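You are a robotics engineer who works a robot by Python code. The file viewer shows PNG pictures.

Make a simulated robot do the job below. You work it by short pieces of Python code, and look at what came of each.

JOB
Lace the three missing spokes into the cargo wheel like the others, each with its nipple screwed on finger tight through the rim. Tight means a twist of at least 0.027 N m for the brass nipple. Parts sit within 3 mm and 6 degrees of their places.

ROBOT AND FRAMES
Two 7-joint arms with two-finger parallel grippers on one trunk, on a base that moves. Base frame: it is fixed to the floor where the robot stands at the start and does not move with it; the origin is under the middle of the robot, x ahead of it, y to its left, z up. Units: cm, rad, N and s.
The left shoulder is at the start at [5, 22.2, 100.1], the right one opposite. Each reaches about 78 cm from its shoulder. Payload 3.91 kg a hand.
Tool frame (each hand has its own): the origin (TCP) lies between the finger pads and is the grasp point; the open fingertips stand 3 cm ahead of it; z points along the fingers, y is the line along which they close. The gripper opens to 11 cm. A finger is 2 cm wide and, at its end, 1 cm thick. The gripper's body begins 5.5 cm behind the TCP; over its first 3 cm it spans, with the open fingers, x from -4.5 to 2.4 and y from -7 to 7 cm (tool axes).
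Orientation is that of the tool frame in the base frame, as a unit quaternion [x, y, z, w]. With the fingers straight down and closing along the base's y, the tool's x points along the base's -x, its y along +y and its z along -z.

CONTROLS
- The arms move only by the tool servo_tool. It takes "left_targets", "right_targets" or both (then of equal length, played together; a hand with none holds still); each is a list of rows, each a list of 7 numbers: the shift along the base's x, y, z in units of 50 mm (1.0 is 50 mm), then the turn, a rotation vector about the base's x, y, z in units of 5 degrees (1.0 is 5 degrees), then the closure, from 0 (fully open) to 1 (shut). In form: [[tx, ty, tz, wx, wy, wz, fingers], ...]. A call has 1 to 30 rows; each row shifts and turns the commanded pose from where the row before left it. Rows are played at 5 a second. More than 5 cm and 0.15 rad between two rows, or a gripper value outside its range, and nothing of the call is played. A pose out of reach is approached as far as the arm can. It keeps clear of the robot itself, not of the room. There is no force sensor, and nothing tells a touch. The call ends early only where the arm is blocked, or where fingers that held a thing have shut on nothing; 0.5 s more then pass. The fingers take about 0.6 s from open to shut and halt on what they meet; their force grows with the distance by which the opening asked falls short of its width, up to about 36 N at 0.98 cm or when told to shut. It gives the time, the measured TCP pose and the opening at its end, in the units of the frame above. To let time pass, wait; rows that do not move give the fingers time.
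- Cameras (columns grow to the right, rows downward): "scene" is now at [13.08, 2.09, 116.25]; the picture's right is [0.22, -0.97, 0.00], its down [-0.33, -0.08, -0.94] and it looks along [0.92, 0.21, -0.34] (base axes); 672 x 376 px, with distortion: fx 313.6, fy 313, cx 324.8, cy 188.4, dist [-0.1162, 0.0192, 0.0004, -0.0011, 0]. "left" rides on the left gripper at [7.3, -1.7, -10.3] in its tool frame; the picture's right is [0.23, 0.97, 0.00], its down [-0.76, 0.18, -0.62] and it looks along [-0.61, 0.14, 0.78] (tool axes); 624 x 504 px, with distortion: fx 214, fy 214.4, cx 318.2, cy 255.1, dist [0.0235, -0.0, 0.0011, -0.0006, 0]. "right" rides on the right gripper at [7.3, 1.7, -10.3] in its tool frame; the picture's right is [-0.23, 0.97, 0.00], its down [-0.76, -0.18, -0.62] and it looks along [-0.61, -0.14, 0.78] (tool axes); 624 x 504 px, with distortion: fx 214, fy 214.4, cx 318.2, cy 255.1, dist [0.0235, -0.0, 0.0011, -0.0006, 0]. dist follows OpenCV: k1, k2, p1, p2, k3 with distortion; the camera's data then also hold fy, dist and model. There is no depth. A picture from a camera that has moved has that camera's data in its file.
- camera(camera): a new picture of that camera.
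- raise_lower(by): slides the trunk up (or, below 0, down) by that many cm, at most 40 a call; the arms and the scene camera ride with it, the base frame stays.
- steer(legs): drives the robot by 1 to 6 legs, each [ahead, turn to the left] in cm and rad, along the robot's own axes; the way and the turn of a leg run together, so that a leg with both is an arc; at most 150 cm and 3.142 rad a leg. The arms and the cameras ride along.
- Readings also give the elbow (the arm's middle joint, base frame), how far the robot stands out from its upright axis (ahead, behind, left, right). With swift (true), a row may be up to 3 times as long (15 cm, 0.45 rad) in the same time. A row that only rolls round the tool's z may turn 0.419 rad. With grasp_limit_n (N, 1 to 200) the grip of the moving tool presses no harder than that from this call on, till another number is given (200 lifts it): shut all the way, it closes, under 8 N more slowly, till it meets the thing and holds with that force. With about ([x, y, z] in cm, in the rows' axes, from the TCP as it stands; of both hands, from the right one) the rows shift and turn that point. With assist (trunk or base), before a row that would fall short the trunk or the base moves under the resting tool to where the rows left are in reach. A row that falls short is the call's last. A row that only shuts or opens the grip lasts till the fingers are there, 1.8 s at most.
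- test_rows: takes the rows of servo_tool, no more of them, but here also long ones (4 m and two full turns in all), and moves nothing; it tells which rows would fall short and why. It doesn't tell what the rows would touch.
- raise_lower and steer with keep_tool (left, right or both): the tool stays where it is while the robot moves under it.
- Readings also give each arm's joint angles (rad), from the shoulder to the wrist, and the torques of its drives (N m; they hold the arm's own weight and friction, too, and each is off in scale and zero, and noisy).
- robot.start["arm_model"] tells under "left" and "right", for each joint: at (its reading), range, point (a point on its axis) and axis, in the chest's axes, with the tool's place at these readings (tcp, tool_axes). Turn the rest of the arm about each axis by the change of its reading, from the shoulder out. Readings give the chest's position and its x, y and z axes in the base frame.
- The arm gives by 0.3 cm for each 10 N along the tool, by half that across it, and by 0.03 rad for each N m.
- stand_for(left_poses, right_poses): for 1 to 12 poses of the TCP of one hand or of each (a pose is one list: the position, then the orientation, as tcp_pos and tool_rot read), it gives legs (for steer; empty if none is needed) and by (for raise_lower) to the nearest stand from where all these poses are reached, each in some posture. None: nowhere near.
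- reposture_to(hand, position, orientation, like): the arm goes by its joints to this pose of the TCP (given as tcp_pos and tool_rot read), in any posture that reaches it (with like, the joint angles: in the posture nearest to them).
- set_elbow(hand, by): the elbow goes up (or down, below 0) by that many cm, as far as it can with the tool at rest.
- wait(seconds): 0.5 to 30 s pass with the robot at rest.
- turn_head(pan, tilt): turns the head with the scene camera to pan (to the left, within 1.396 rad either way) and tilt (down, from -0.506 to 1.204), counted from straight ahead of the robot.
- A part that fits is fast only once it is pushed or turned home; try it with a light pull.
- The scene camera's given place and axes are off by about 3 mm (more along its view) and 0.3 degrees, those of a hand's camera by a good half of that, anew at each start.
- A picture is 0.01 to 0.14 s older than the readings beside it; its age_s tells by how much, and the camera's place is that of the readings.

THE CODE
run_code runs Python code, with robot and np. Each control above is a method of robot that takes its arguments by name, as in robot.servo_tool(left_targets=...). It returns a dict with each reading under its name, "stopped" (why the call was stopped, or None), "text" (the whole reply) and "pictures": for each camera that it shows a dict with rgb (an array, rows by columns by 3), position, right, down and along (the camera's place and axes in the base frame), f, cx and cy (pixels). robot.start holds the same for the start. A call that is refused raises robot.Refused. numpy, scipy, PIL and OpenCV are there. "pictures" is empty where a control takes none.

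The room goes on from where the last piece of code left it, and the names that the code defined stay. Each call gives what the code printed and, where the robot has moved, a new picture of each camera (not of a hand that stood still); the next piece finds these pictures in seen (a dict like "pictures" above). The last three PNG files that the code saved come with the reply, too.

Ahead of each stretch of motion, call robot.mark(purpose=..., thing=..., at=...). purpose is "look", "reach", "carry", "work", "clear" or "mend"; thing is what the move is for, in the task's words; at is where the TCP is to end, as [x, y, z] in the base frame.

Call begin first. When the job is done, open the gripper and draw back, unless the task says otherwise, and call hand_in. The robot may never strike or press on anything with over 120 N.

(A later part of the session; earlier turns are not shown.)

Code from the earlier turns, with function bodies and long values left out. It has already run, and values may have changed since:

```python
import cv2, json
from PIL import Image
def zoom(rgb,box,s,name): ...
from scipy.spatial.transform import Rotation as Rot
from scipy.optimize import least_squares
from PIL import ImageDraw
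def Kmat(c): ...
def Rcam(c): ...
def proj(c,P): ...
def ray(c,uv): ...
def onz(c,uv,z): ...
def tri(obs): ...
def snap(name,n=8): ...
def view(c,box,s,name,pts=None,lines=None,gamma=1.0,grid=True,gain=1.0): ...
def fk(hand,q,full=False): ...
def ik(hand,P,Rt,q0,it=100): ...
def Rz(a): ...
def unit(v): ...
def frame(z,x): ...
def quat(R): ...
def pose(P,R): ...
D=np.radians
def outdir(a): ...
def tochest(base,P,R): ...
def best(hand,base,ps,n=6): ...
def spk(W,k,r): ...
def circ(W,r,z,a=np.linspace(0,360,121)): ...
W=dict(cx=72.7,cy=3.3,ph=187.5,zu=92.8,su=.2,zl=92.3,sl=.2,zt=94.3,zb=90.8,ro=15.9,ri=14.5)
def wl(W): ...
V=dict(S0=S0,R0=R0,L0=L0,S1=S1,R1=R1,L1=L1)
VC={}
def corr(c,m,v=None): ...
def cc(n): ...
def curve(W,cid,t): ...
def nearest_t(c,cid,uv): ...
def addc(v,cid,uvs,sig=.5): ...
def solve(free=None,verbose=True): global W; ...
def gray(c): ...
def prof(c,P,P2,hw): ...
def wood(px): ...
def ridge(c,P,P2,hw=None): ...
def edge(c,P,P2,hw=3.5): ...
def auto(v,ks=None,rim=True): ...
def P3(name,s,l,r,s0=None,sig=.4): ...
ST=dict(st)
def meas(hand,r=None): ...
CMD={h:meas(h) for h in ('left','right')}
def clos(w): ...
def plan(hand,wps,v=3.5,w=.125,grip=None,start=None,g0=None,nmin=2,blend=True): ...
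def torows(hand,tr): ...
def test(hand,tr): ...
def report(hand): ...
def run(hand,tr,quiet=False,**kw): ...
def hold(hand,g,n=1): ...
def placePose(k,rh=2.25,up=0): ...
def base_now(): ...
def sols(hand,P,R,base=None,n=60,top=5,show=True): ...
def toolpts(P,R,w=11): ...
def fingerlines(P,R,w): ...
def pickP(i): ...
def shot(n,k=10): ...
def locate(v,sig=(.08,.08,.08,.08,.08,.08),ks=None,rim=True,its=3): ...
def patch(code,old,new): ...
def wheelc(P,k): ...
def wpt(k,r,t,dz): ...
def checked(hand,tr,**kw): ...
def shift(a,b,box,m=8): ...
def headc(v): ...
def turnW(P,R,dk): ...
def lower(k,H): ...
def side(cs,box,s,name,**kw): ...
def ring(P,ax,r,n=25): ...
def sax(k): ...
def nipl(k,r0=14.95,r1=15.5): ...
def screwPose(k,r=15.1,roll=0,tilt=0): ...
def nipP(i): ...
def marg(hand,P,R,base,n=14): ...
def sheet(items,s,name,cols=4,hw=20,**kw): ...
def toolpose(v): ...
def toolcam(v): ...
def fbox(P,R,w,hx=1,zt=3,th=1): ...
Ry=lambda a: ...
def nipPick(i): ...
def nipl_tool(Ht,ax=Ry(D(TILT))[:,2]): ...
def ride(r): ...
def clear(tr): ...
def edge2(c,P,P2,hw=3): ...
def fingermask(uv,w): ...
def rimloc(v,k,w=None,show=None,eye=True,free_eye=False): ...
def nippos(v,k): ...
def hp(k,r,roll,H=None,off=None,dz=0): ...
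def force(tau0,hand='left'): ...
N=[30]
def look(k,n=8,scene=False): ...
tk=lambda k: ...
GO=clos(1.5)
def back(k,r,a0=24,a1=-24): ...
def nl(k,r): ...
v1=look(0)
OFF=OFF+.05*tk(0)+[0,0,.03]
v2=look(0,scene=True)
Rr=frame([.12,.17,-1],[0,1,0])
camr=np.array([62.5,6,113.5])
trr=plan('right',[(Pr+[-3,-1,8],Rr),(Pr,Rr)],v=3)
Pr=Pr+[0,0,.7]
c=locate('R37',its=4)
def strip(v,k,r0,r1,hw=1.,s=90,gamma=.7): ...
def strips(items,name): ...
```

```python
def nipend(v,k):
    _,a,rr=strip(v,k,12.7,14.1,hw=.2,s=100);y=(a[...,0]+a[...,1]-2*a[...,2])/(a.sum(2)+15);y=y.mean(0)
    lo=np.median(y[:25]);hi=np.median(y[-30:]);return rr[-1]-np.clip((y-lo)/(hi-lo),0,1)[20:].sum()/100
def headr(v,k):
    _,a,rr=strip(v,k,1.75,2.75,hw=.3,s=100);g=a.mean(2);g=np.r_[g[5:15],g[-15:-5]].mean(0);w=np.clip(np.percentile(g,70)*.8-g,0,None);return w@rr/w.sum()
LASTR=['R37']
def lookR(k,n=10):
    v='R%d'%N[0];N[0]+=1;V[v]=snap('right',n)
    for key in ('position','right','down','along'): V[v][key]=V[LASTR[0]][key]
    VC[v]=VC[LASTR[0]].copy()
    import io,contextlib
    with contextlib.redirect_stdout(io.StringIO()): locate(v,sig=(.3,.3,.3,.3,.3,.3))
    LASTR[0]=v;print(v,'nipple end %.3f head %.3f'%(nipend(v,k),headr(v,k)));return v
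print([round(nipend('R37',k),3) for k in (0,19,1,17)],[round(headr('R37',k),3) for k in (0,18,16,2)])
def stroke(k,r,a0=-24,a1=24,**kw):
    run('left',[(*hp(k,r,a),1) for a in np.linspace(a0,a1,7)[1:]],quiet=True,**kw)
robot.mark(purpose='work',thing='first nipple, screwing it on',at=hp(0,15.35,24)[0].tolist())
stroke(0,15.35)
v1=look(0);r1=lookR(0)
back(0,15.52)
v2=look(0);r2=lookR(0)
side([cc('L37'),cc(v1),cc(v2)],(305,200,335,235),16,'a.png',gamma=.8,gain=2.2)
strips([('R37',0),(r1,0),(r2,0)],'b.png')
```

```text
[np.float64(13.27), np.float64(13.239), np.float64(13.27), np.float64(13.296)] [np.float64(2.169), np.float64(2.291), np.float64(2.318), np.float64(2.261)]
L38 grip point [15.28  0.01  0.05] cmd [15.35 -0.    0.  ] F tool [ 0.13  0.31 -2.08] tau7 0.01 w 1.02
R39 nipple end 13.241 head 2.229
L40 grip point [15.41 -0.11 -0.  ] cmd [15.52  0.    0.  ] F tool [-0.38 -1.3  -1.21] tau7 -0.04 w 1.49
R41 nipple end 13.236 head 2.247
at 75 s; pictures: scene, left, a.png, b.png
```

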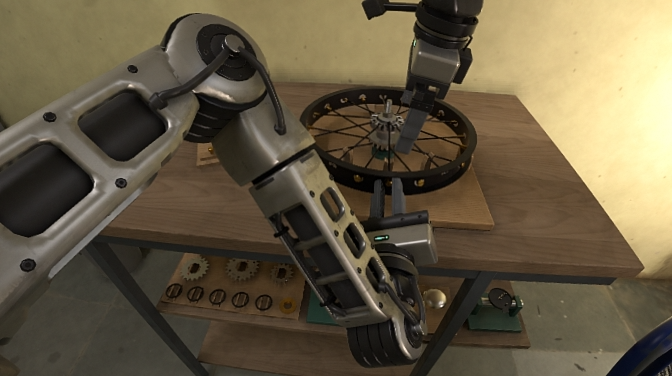

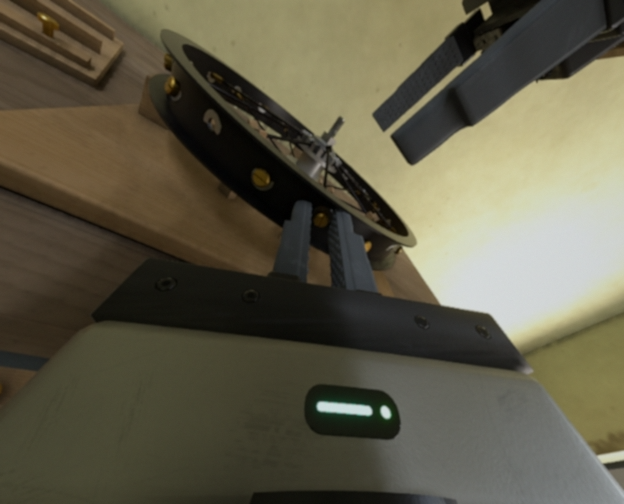

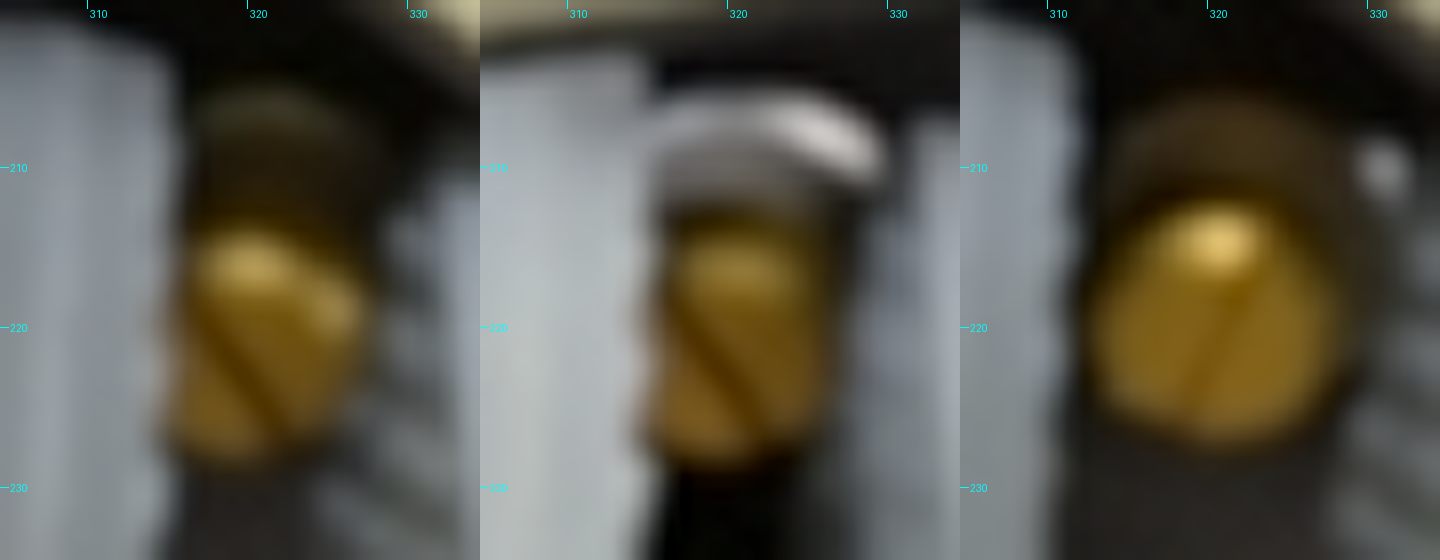

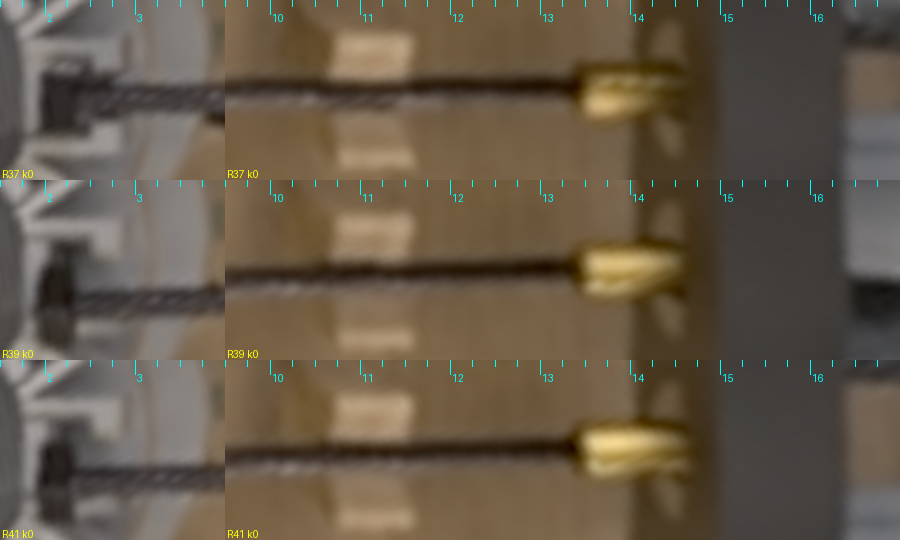

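```python
shot('S42');locate('S42');locate('S37')
side([cc(v) for v in ('S37','S42')],(370,108,405,175),14,'a.png',gamma=.7)
side([cc(v) for v in ('L33','L37','L38','L40')],(300,135,345,200),8,'b.png',gamma=.6,pts=spk(W,0,[2.4,5,8,11]))
side([cc(v) for v in ('R37','R41')],(365,120,425,180),12,'c.png',gamma=.7,pts=spk(W,0,[2.4,4]))
```

```text
S42 161 med 0.11 [-0.01  0.02  0.01  0.01 -0.02  0.01] sd [0.05 0.04 0.06 0.05 0.05 0.05]
S37 158 med 0.11 [-0.    0.02  0.01  0.01 -0.03  0.01] sd [0.05 0.04 0.06 0.05 0.05 0.05]
at 75 s; pictures: a.png, b.png, c.png
```

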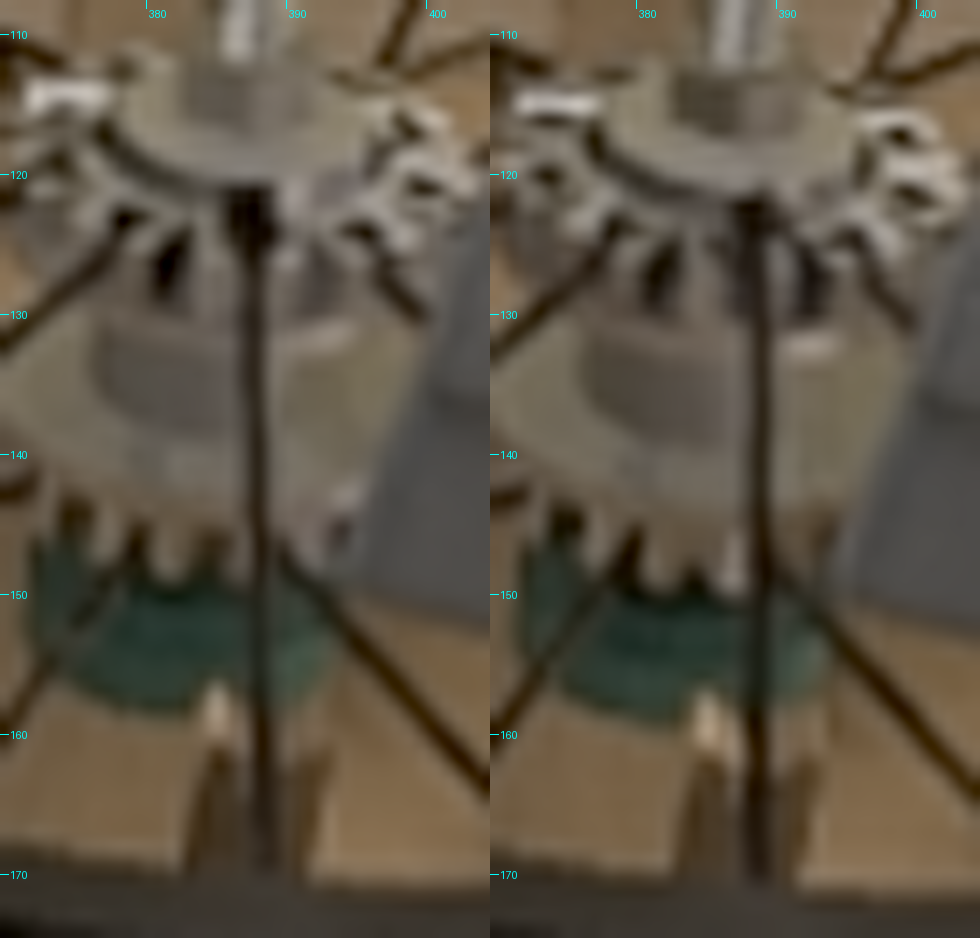

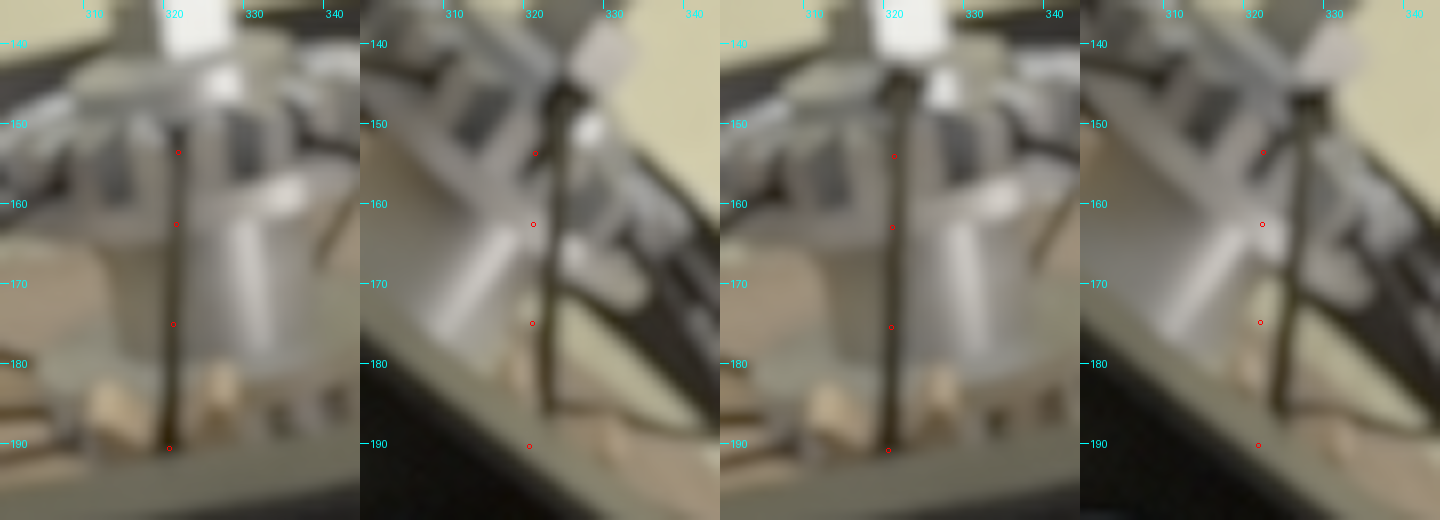

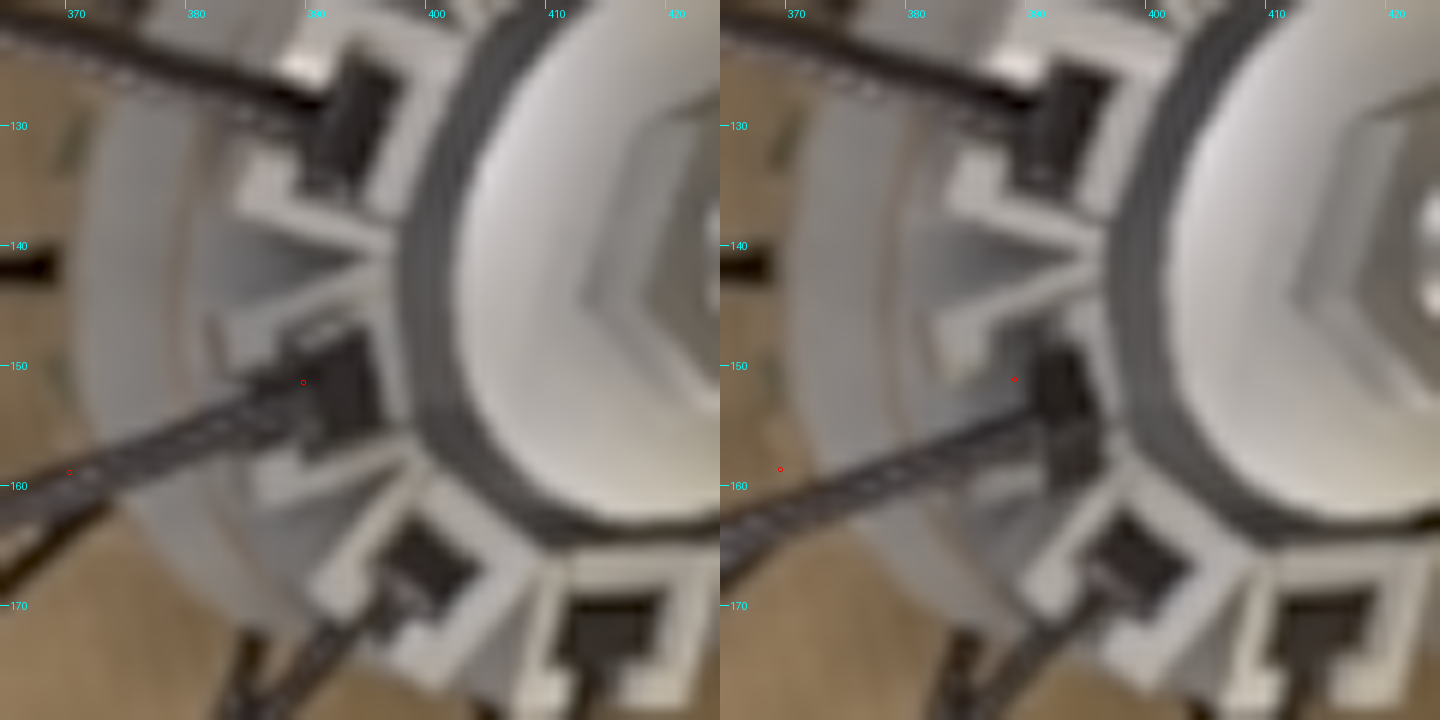

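```python
side([cc(v) for v in ('L32','L34','L35','L36')],(300,135,345,200),8,'b.png',gamma=.6,pts=spk(W,0,[2.4,5,8,11]))
H37,e=tri([(cc('R37'),(392.6,152.2)),(cc('L37'),(325.5,146.7))]);print(wheelc(H37,0),e)
H41,e=tri([(cc('R41'),(393.4,154.2)),(cc('L40'),(327.8,147.8))]);print(wheelc(H41,0),e)
print(wheelc(onz(cc('R41'),(393.3,129.3),spk(W,18,2.4)[0,2]+.3)[0],18))
def spokefit(k,views,x0=(0,0,0,0),rs=None,verbose=True):
    x=np.array(x0,float)
    f=lambda x,r:spk(W,k,r)+np.outer(x[0]+(x[2]-x[0])*(r-2.4)/11,tk(k))+np.outer(x[1]+(x[3]-x[1])*(r-2.4)/11,[0,0,1])
    for it in range(3):
        ob=[]
        for v in views:
            c=cc(v);r=np.arange(3.3,10.3 if v[0]=='L' else (12.2 if v[0]=='S' else 13),.4)
            p,n,s,pr=prof(c,f(x,r),f(x,r+.01),4)
            for i in range(len(r)):
                g=pr[i].mean(1) if v[0]=='L' else pr[i,:,0];w=np.linspace(g[:3].mean(),g[-3:].mean(),len(g))-g
                if not w.max()>12: continue
                w=np.clip(w-.3*w.max(),0,None);ob.append((c,r[i],p[i]+n[i]*(w@s/w.sum()),n[i]))
        r_=least_squares(lambda x:np.r_[[(proj(c,f(x,np.array([r])))[0]-uv)@n for c,r,uv,n in ob],x*.2],x+1e-3,loss='soft_l1',f_scale=.4);x=r_.x
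    if verbose: print(views,'head t,dz',x[:2],'at nipple end t,dz',x[2:],'med',np.median(abs(r_.fun)).round(2))
    return x
spokefit(0,['R37','L37','S37'],(0,.8,0,.2));spokefit(0,['R41','L40','S42'],(.3,.9,0,.2));spokefit(0,['L32','L33']);spokefit(0,['L34','S34']);spokefit(0,['L36','S36'],(0,.5,0,.1))
```

```text
[ 2.49 -0.05  0.85] [array([-0. , -0.6]), array([0.3, 0.2])]
[2.39 0.16 0.82] [array([-0. , -0.6]), array([0.4, 0.2])]
[ 2.37 -0.05  0.3 ]
['R37', 'L37', 'S37'] head t,dz [0.   0.55] at nipple end t,dz [-0.09  0.25] med 0.13
['R41', 'L40', 'S42'] head t,dz [0.21 0.83] at nipple end t,dz [-0.07  0.15] med 0.12
['L32', 'L33'] head t,dz [-0.01 -0.12] at nipple end t,dz [0.02 0.22] med 0.08
['L34', 'S34'] head t,dz [ 0.04 -0.25] at nipple end t,dz [0.03 0.14] med 0.08
['L36', 'S36'] head t,dz [ 0.02 -0.07] at nipple end t,dz [0.05 0.09] med 0.16
at 75 s; pictures: b.png
```

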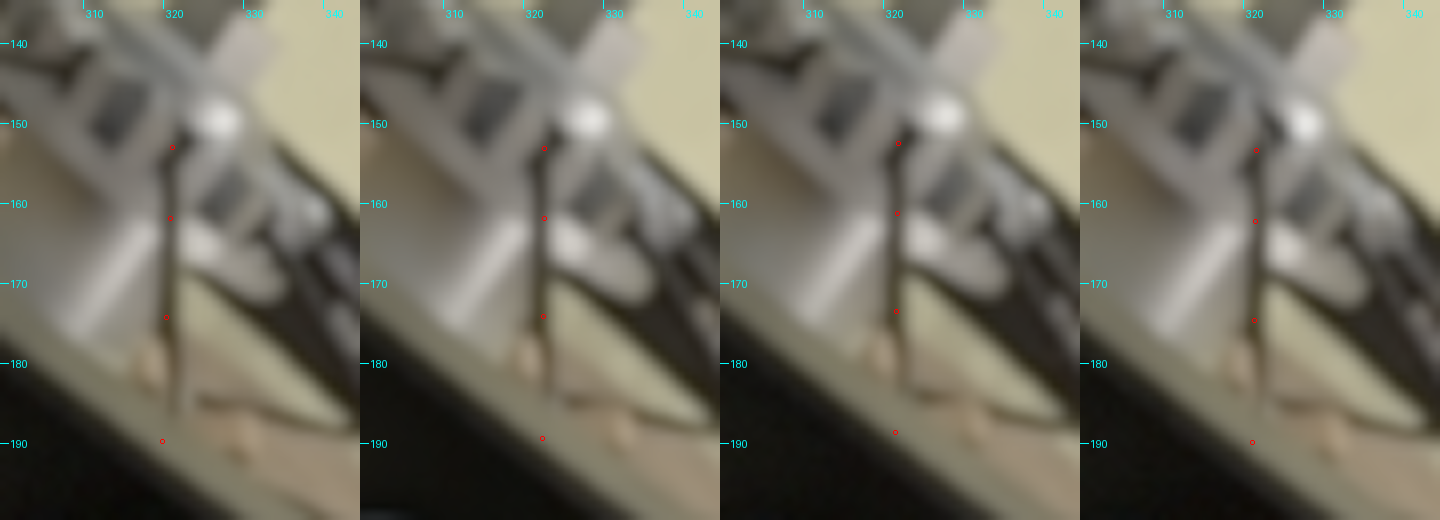

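```python
def spokemove(k,Hfrom,Hto,roll,n,g=1):
    A=spk(W,k,14.8)[0];a0=unit(Hfrom-A);a1=unit(Hto-A);rv=np.cross(a0,a1);dl=np.linalg.norm(Hto-A)-np.linalg.norm(Hfrom-A)
    P,R=CMD['left'];tr=[]
    for f in np.linspace(0,1,n+1)[1:]:
        Q=(Rot.from_rotvec(rv*f)*Rot.from_rotvec(a0*D(roll)*f)).as_matrix();tr.append((A+Q@(P-A)+dl*f*a1,Q@R,g))
    return tr
robot.mark(purpose='mend',thing='second spoke, head back into its hub pocket',at=hp(0,15.42,24)[0].tolist())
run('left',[(*hp(0,15.42,a,dz=-.03),GO) for a in np.linspace(-24,24,7)[1:]],quiet=True)
run('left',hold('left',1.0),quiet=True)
v1=look(0,scene=True);r1=lookR(0);locate('S'+v1[1:])
x=spokefit(0,[r1,v1,'S'+v1[1:]],(.2,.83,0,.15))
side([cc(v) for v in ('R41',r1)],(365,120,425,180),12,'c.png',gamma=.7,pts=spk(W,0,[2.4,4]))
side([cc(v) for v in ('L38',v1)],(295,130,345,235),9,'b.png',gamma=.6,pts=spk(W,0,[2.4,5,8,11]))
```

```text
L42 grip point [15.31 -0.01 -0.02] cmd [15.42 -0.   -0.03] F tool [-0.39  0.06 -2.45] tau7 0.02 w 1.01
R43 nipple end 13.270 head 2.251
S42 121 med 0.13 [-0.    0.02  0.01  0.01 -0.02  0.01] sd [0.05 0.05 0.06 0.05 0.05 0.06]
['R43', 'L42', 'S42'] head t,dz [0.21 0.88] at nipple end t,dz [-0.02 -0.11] med 0.13
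at 77 s; pictures: scene, left, c.png, b.png
```

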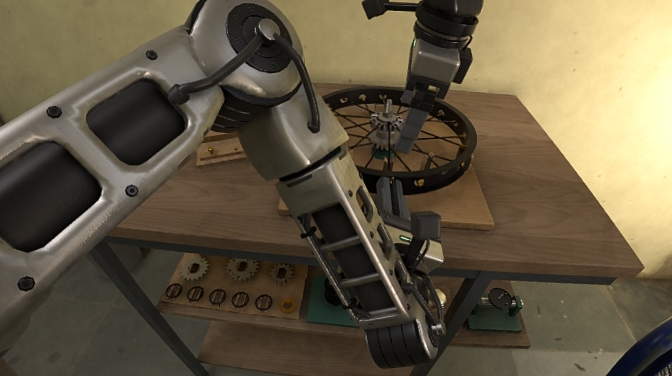

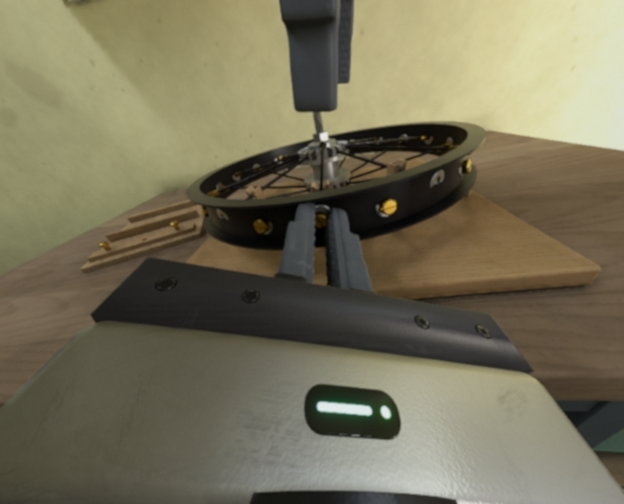

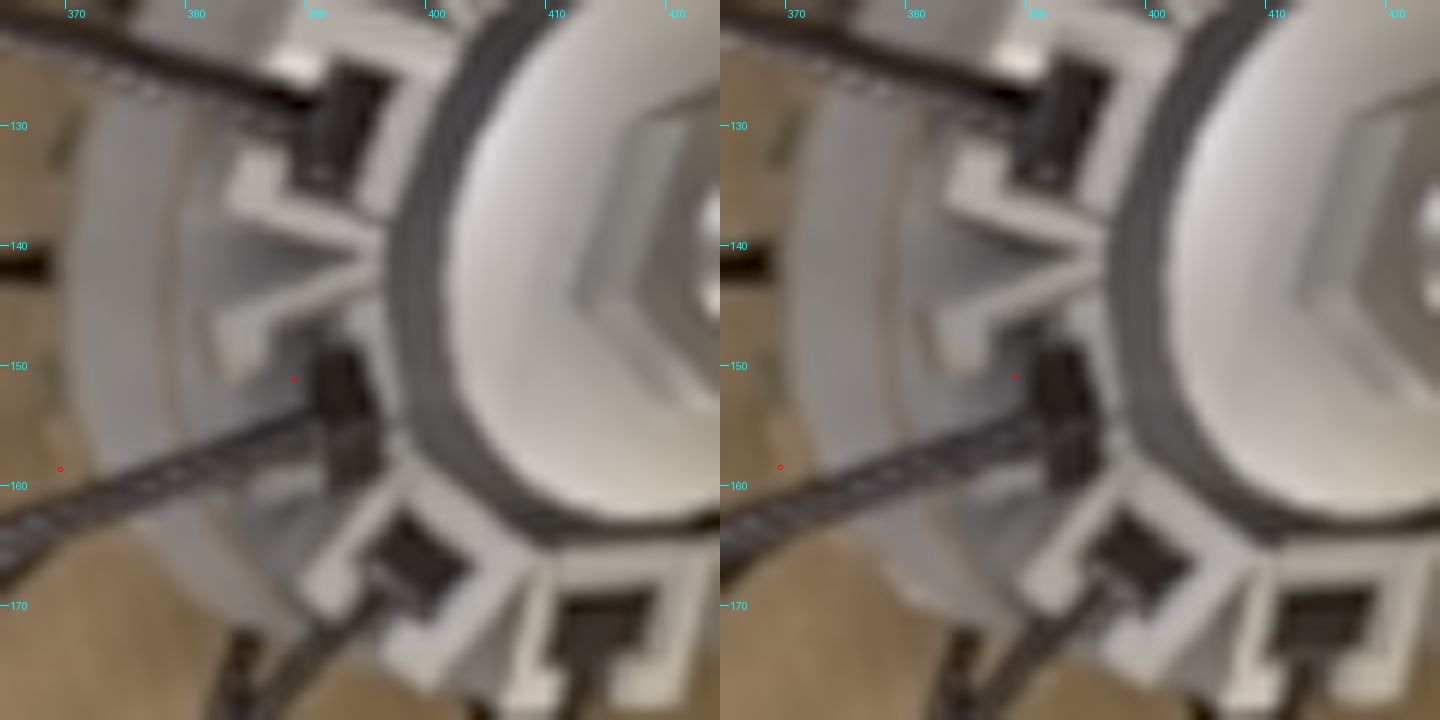

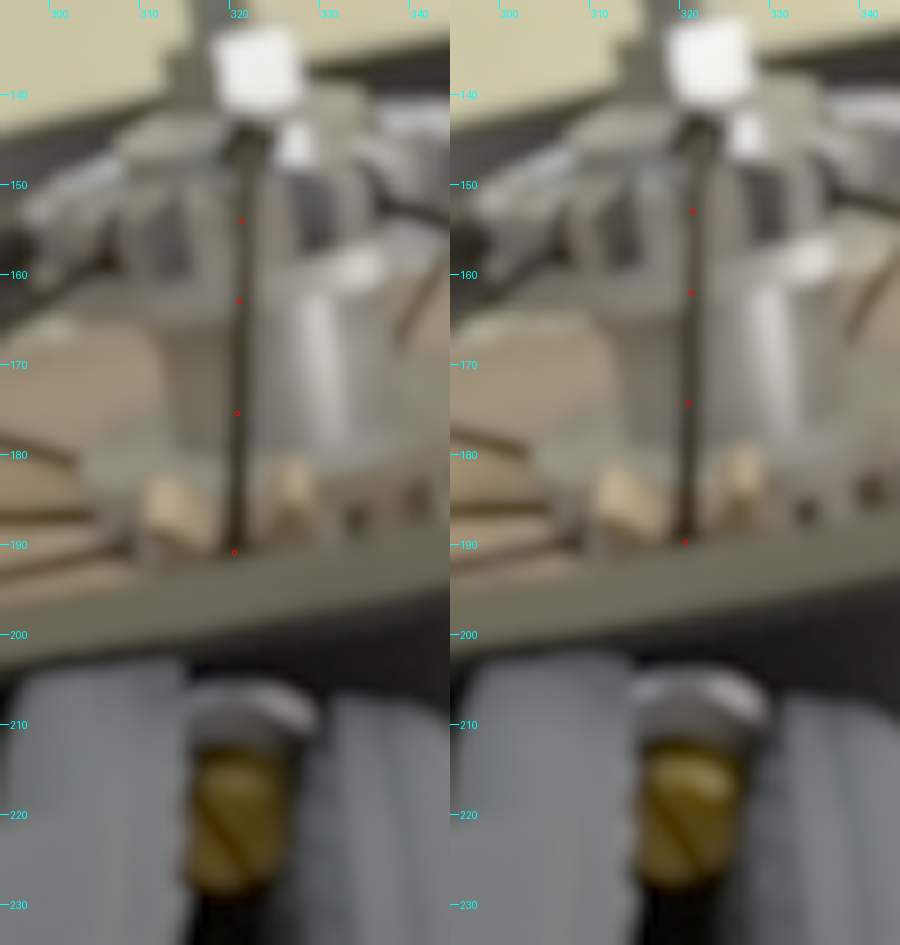

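```python
Ha=wpt(0,2.40,.19,.85);Hb=wpt(0,2.46,0,.9)
run('left',spokemove(0,Ha,Hb,-48,6))
v1=look(0,scene=True);r1=lookR(0);locate('S'+v1[1:])
x=spokefit(0,[r1,v1,'S'+v1[1:]],(0,.83,0,.1))
side([cc(v) for v in ('R37',r1)],(365,120,425,180),12,'c.png',gamma=.7,pts=spk(W,0,[2.4,4]))
side([cc(v) for v in ('L37',v1)],(295,130,345,235),9,'b.png',gamma=.6,pts=spk(W,0,[2.4,5,8,11]))
```

```text
left t 79.0 pos [53.98  1.69 92.79] err [-0.09  0.02  0.03] rot err [ 0.18 -0.15 -0.02] grip 1.01 
  q [1.649, -0.021, -2.339, 1.946, 0.059, -2.011, -0.38] tau [11.81, 0.48, 4.09, 0.04, -0.8, -0.57, 0.02] elbow [43.1, 19.9, 110.88] chest [7.91, -0.08, 110.17]
L44 grip point [15.32  0.03  0.02] cmd [15.48  0.17  0.01] F tool [ 0.02 -2.4  -0.4 ] tau7 0.02 w 1.01
R45 nipple end 13.363 head 2.249
S44 170 med 0.1 [-0.01  0.03  0.02  0.02 -0.02  0.02] sd [0.05 0.04 0.05 0.05 0.05 0.05]
['R45', 'L44', 'S44'] head t,dz [-0.01  0.53] at nipple end t,dz [-0.    0.18] med 0.11
at 79 s; pictures: scene, left, c.png, b.png
```

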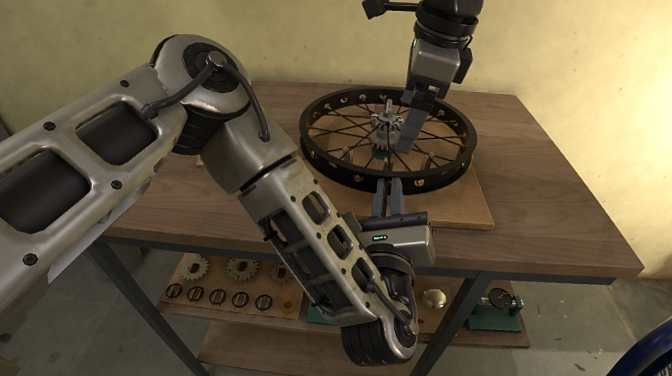

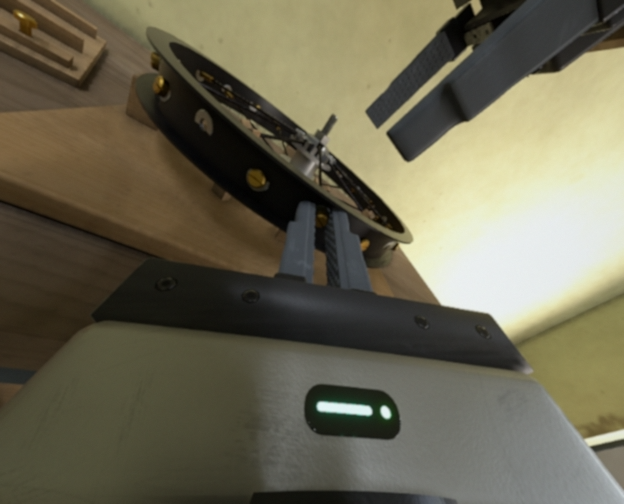

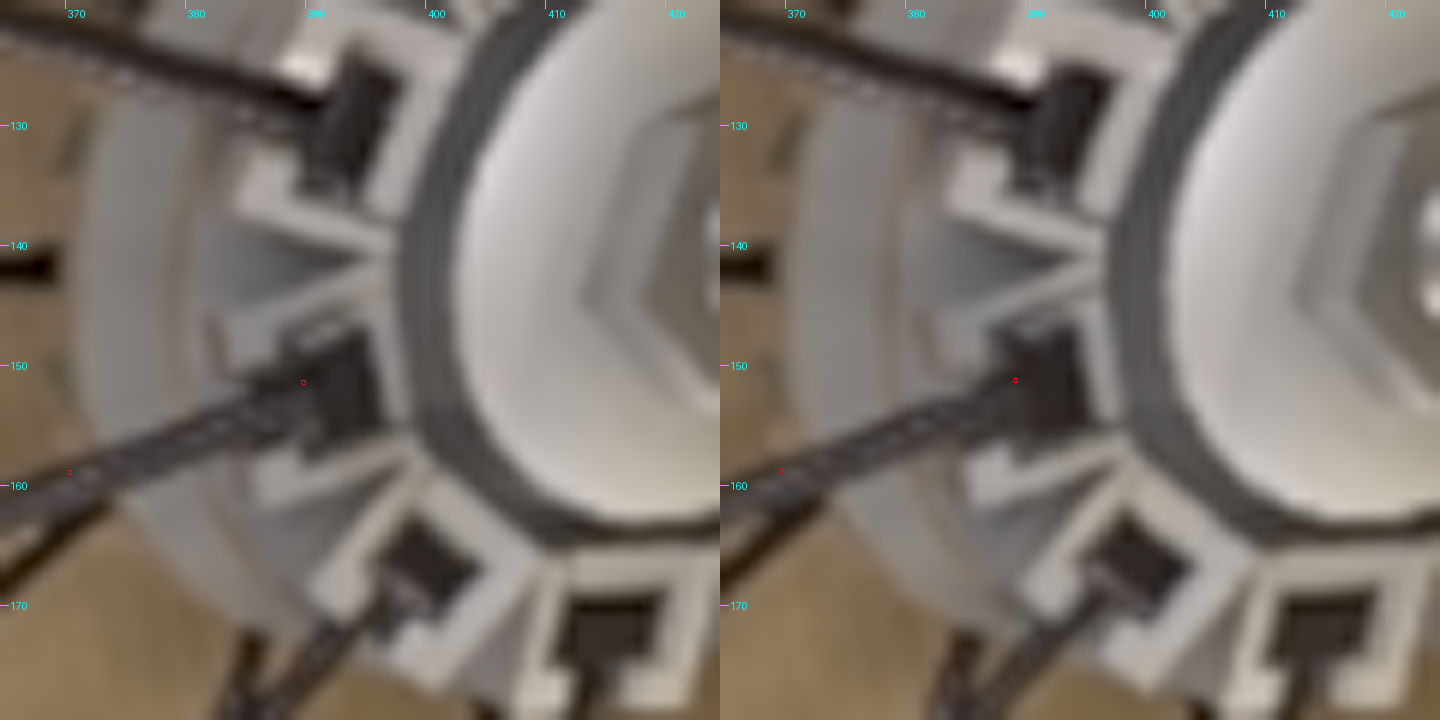

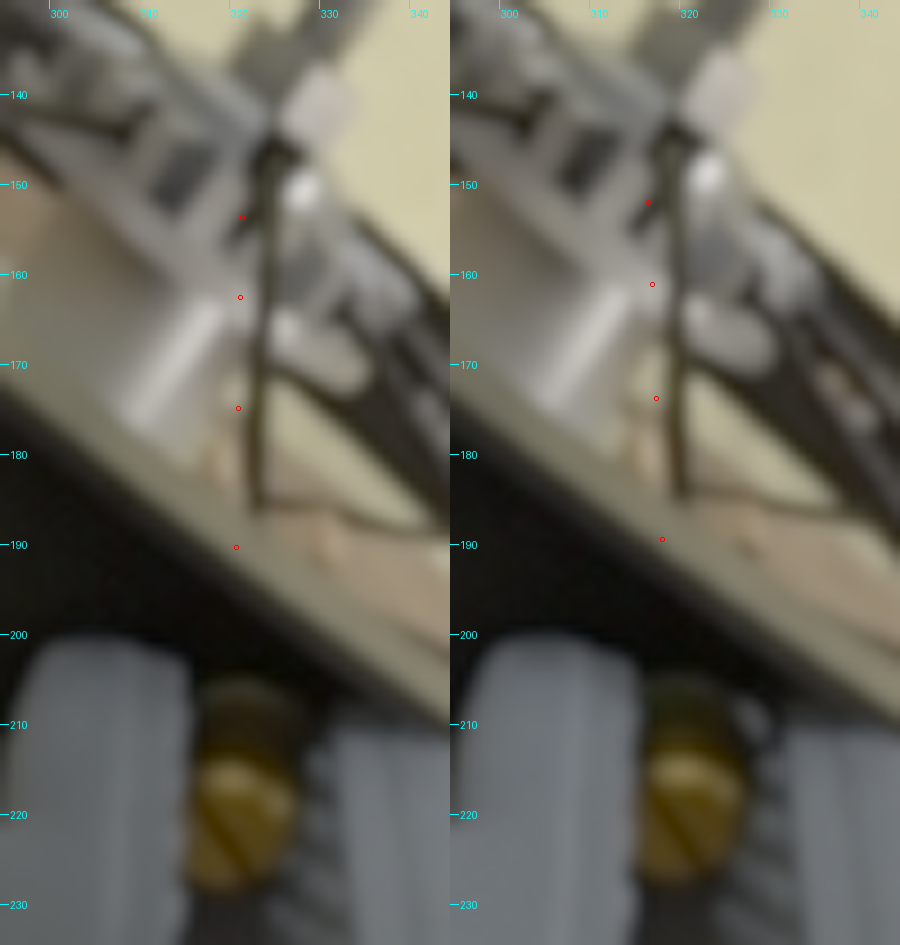

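```python
tr=spokemove(0,wpt(0,2.52,-.02,.75),wpt(0,2.38,0,-.1),0,4)
tr=[(P-.08*tk(0),R,g) for P,R,g in tr]
run('left',tr)
v1=look(0,scene=True);r1=lookR(0);locate('S'+v1[1:])
x=spokefit(0,[r1,v1,'S'+v1[1:]],(0,.1,0,.1))
side([cc(v) for v in ('R45',r1)],(365,120,425,180),10,'c.png',gamma=.7,pts=spk(W,0,[2.4,4]))
side([cc(v) for v in ('L35',v1)],(295,130,345,235),9,'b.png',gamma=.6,pts=spk(W,0,[2.4,5,8,11]))
strips([('R45',0),(r1,0),(r1,18),(r1,19)],'a.png')
```

```text
left t 80.0 pos [53.94  1.64 92.99] err [-0.08 -0.11  0.03] rot err [-0.08 -0.08  0.07] grip 1.01 
  q [1.665, 0.009, -2.297, 1.983, 0.101, -1.972, -0.396] tau [11.56, 0.49, 4.35, 0.33, -0.59, -0.57, 0.03] elbow [42.72, 20.94, 111.43] chest [7.91, -0.1, 110.17]
L46 grip point [15.43  0.05  0.07] cmd [15.5   0.09  0.04] F tool [ 0.22 -1.71  0.72] tau7 0.03 w 1.01
R47 nipple end 13.362 head 2.299
S46 175 med 0.1 [-0.01  0.03  0.    0.01 -0.02  0.01] sd [0.05 0.04 0.05 0.05 0.05 0.05]
['R47', 'L46', 'S46'] head t,dz [ 0.01 -0.2 ] at nipple end t,dz [-0.01  0.26] med 0.12
at 80 s; pictures: scene, left, c.png, b.png, a.png
```

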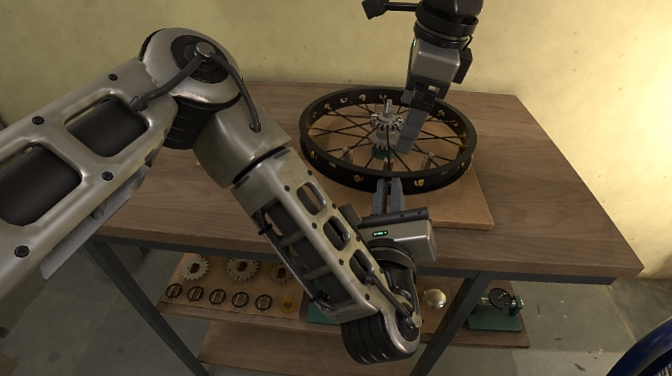

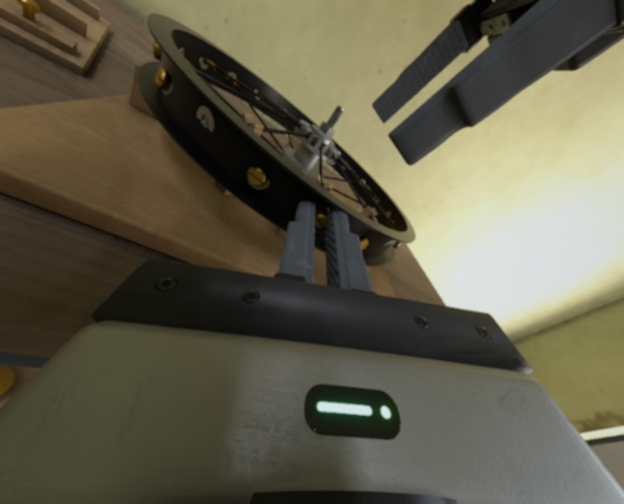

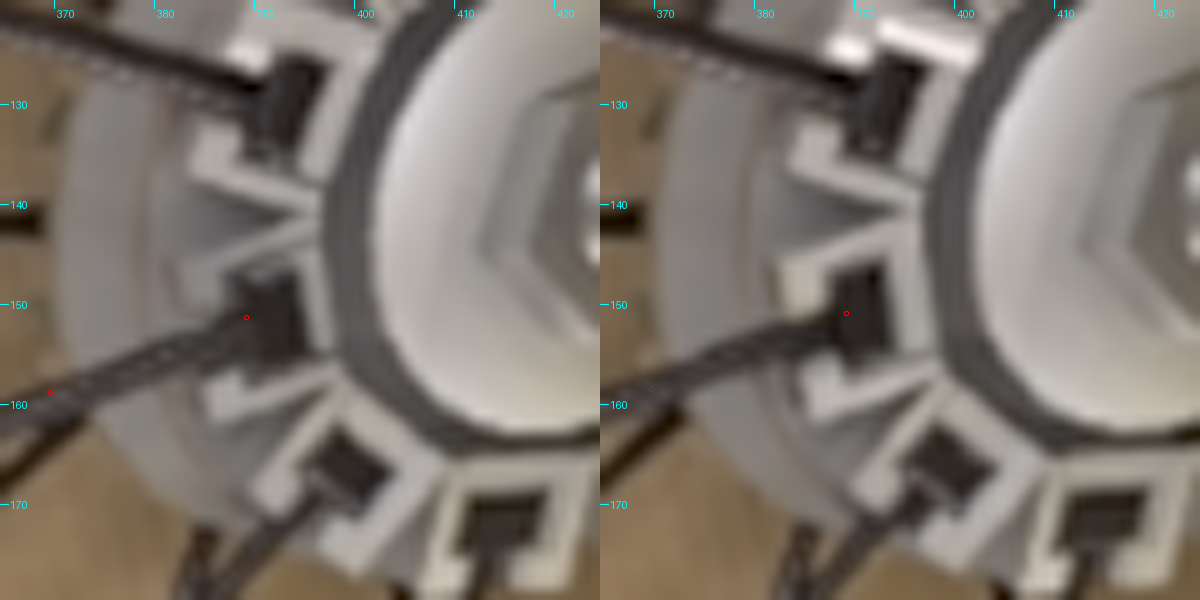

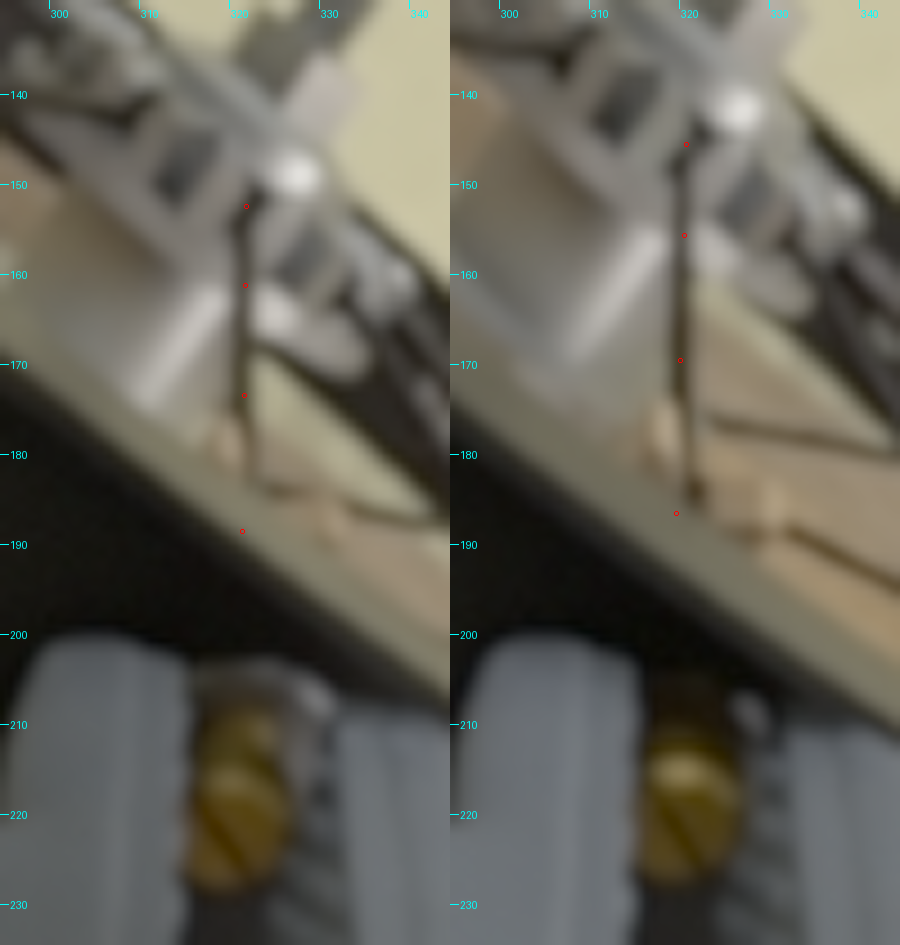

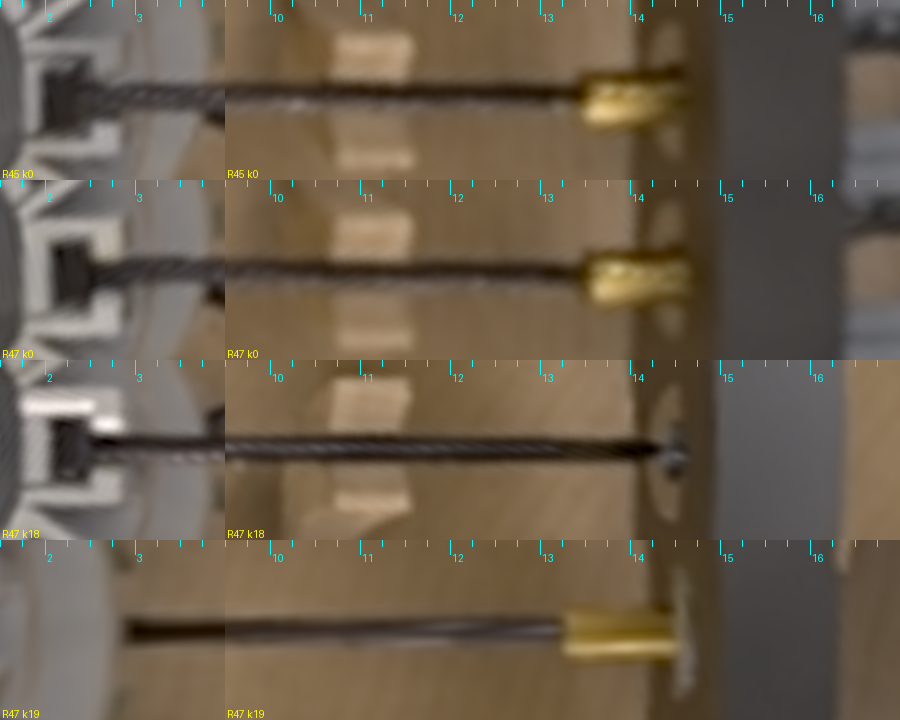

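```python
def holdPose(k,gap,r=5.6):
    a=sax(k);n=np.cross(a,tk(k));n=n*np.sign(n[2]);R=frame(-n,-tk(k));return spk(W,k,r)[0]+n*(.13+gap+2.9),R
Ph,Rh=holdPose(0,.25);print(Ph,Rh)
robot.mark(purpose='reach',thing='second spoke, to steady it in its pocket',at=Ph.tolist())
checked('right',plan('right',[(Ph+[0,0,2.5],Rh),(Ph,Rh)],v=1.6,grip=1.0))
shot('R48');LASTR[0]='R48';locate('R48',its=4);N[0]=49
v1=look(0,scene=True);locate('S49')
Pm,Rm=meas('right');print(wheelc(Pm+2.9*Rm[:,2],0),Rm.T@(cc('R48')['position']-Pm))
view(cc(v1),(290,125,360,200),10,'b.png',gamma=.6,lines=fbox(Pm,Rm,.1,.9,2.9,.95))
view(cc('R48'),(150,100,500,300),4,'a.png',gamma=.7)
view(cc('S49'),(365,108,415,175),10,'c.png',gamma=.7,lines=fbox(Pm,Rm,.1,.9,2.9,.95))
```

```text
[65.75  3.17 97.85] [[-0.14  0.98  0.15]
 [ 0.99  0.13  0.02]
 [ 0.    0.15 -0.99]]
right t 81.8 pos [65.92  3.08 97.95] err [ 0.17 -0.09  0.1 ] rot err [ 0.31  0.14 -0.06] grip 0.0 
  q [1.909, -0.169, -2.135, 0.71, 2.176, -1.337, 2.19] tau [14.61, 2.33, 3.08, -3.18, -0.19, 0.07, 0.03] elbow [40.8, -15.49, 118.58] chest [7.91, -0.09, 110.17]
R48 cam in tool [  7.22   1.53 -10.33]
R48 160 med 0.11 [-0.05  0.07 -0.06 -0.   -0.16  0.06] sd [0.01 0.01 0.01 0.05 0.03 0.02]
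L49 grip point [15.43  0.04  0.05] cmd [15.5   0.09  0.04] F tool [ 0.26 -1.6  -0.83] tau7 0.01 w 1.01
S49 177 med 0.11 [-0.01  0.05  0.01  0.03 -0.01 -0.  ] sd [0.05 0.05 0.05 0.05 0.05 0.05]
[5.51 0.1  0.46] [  7.29   1.52 -10.35]
at 82 s; pictures: scene, right, b.png, a.png, c.png
```

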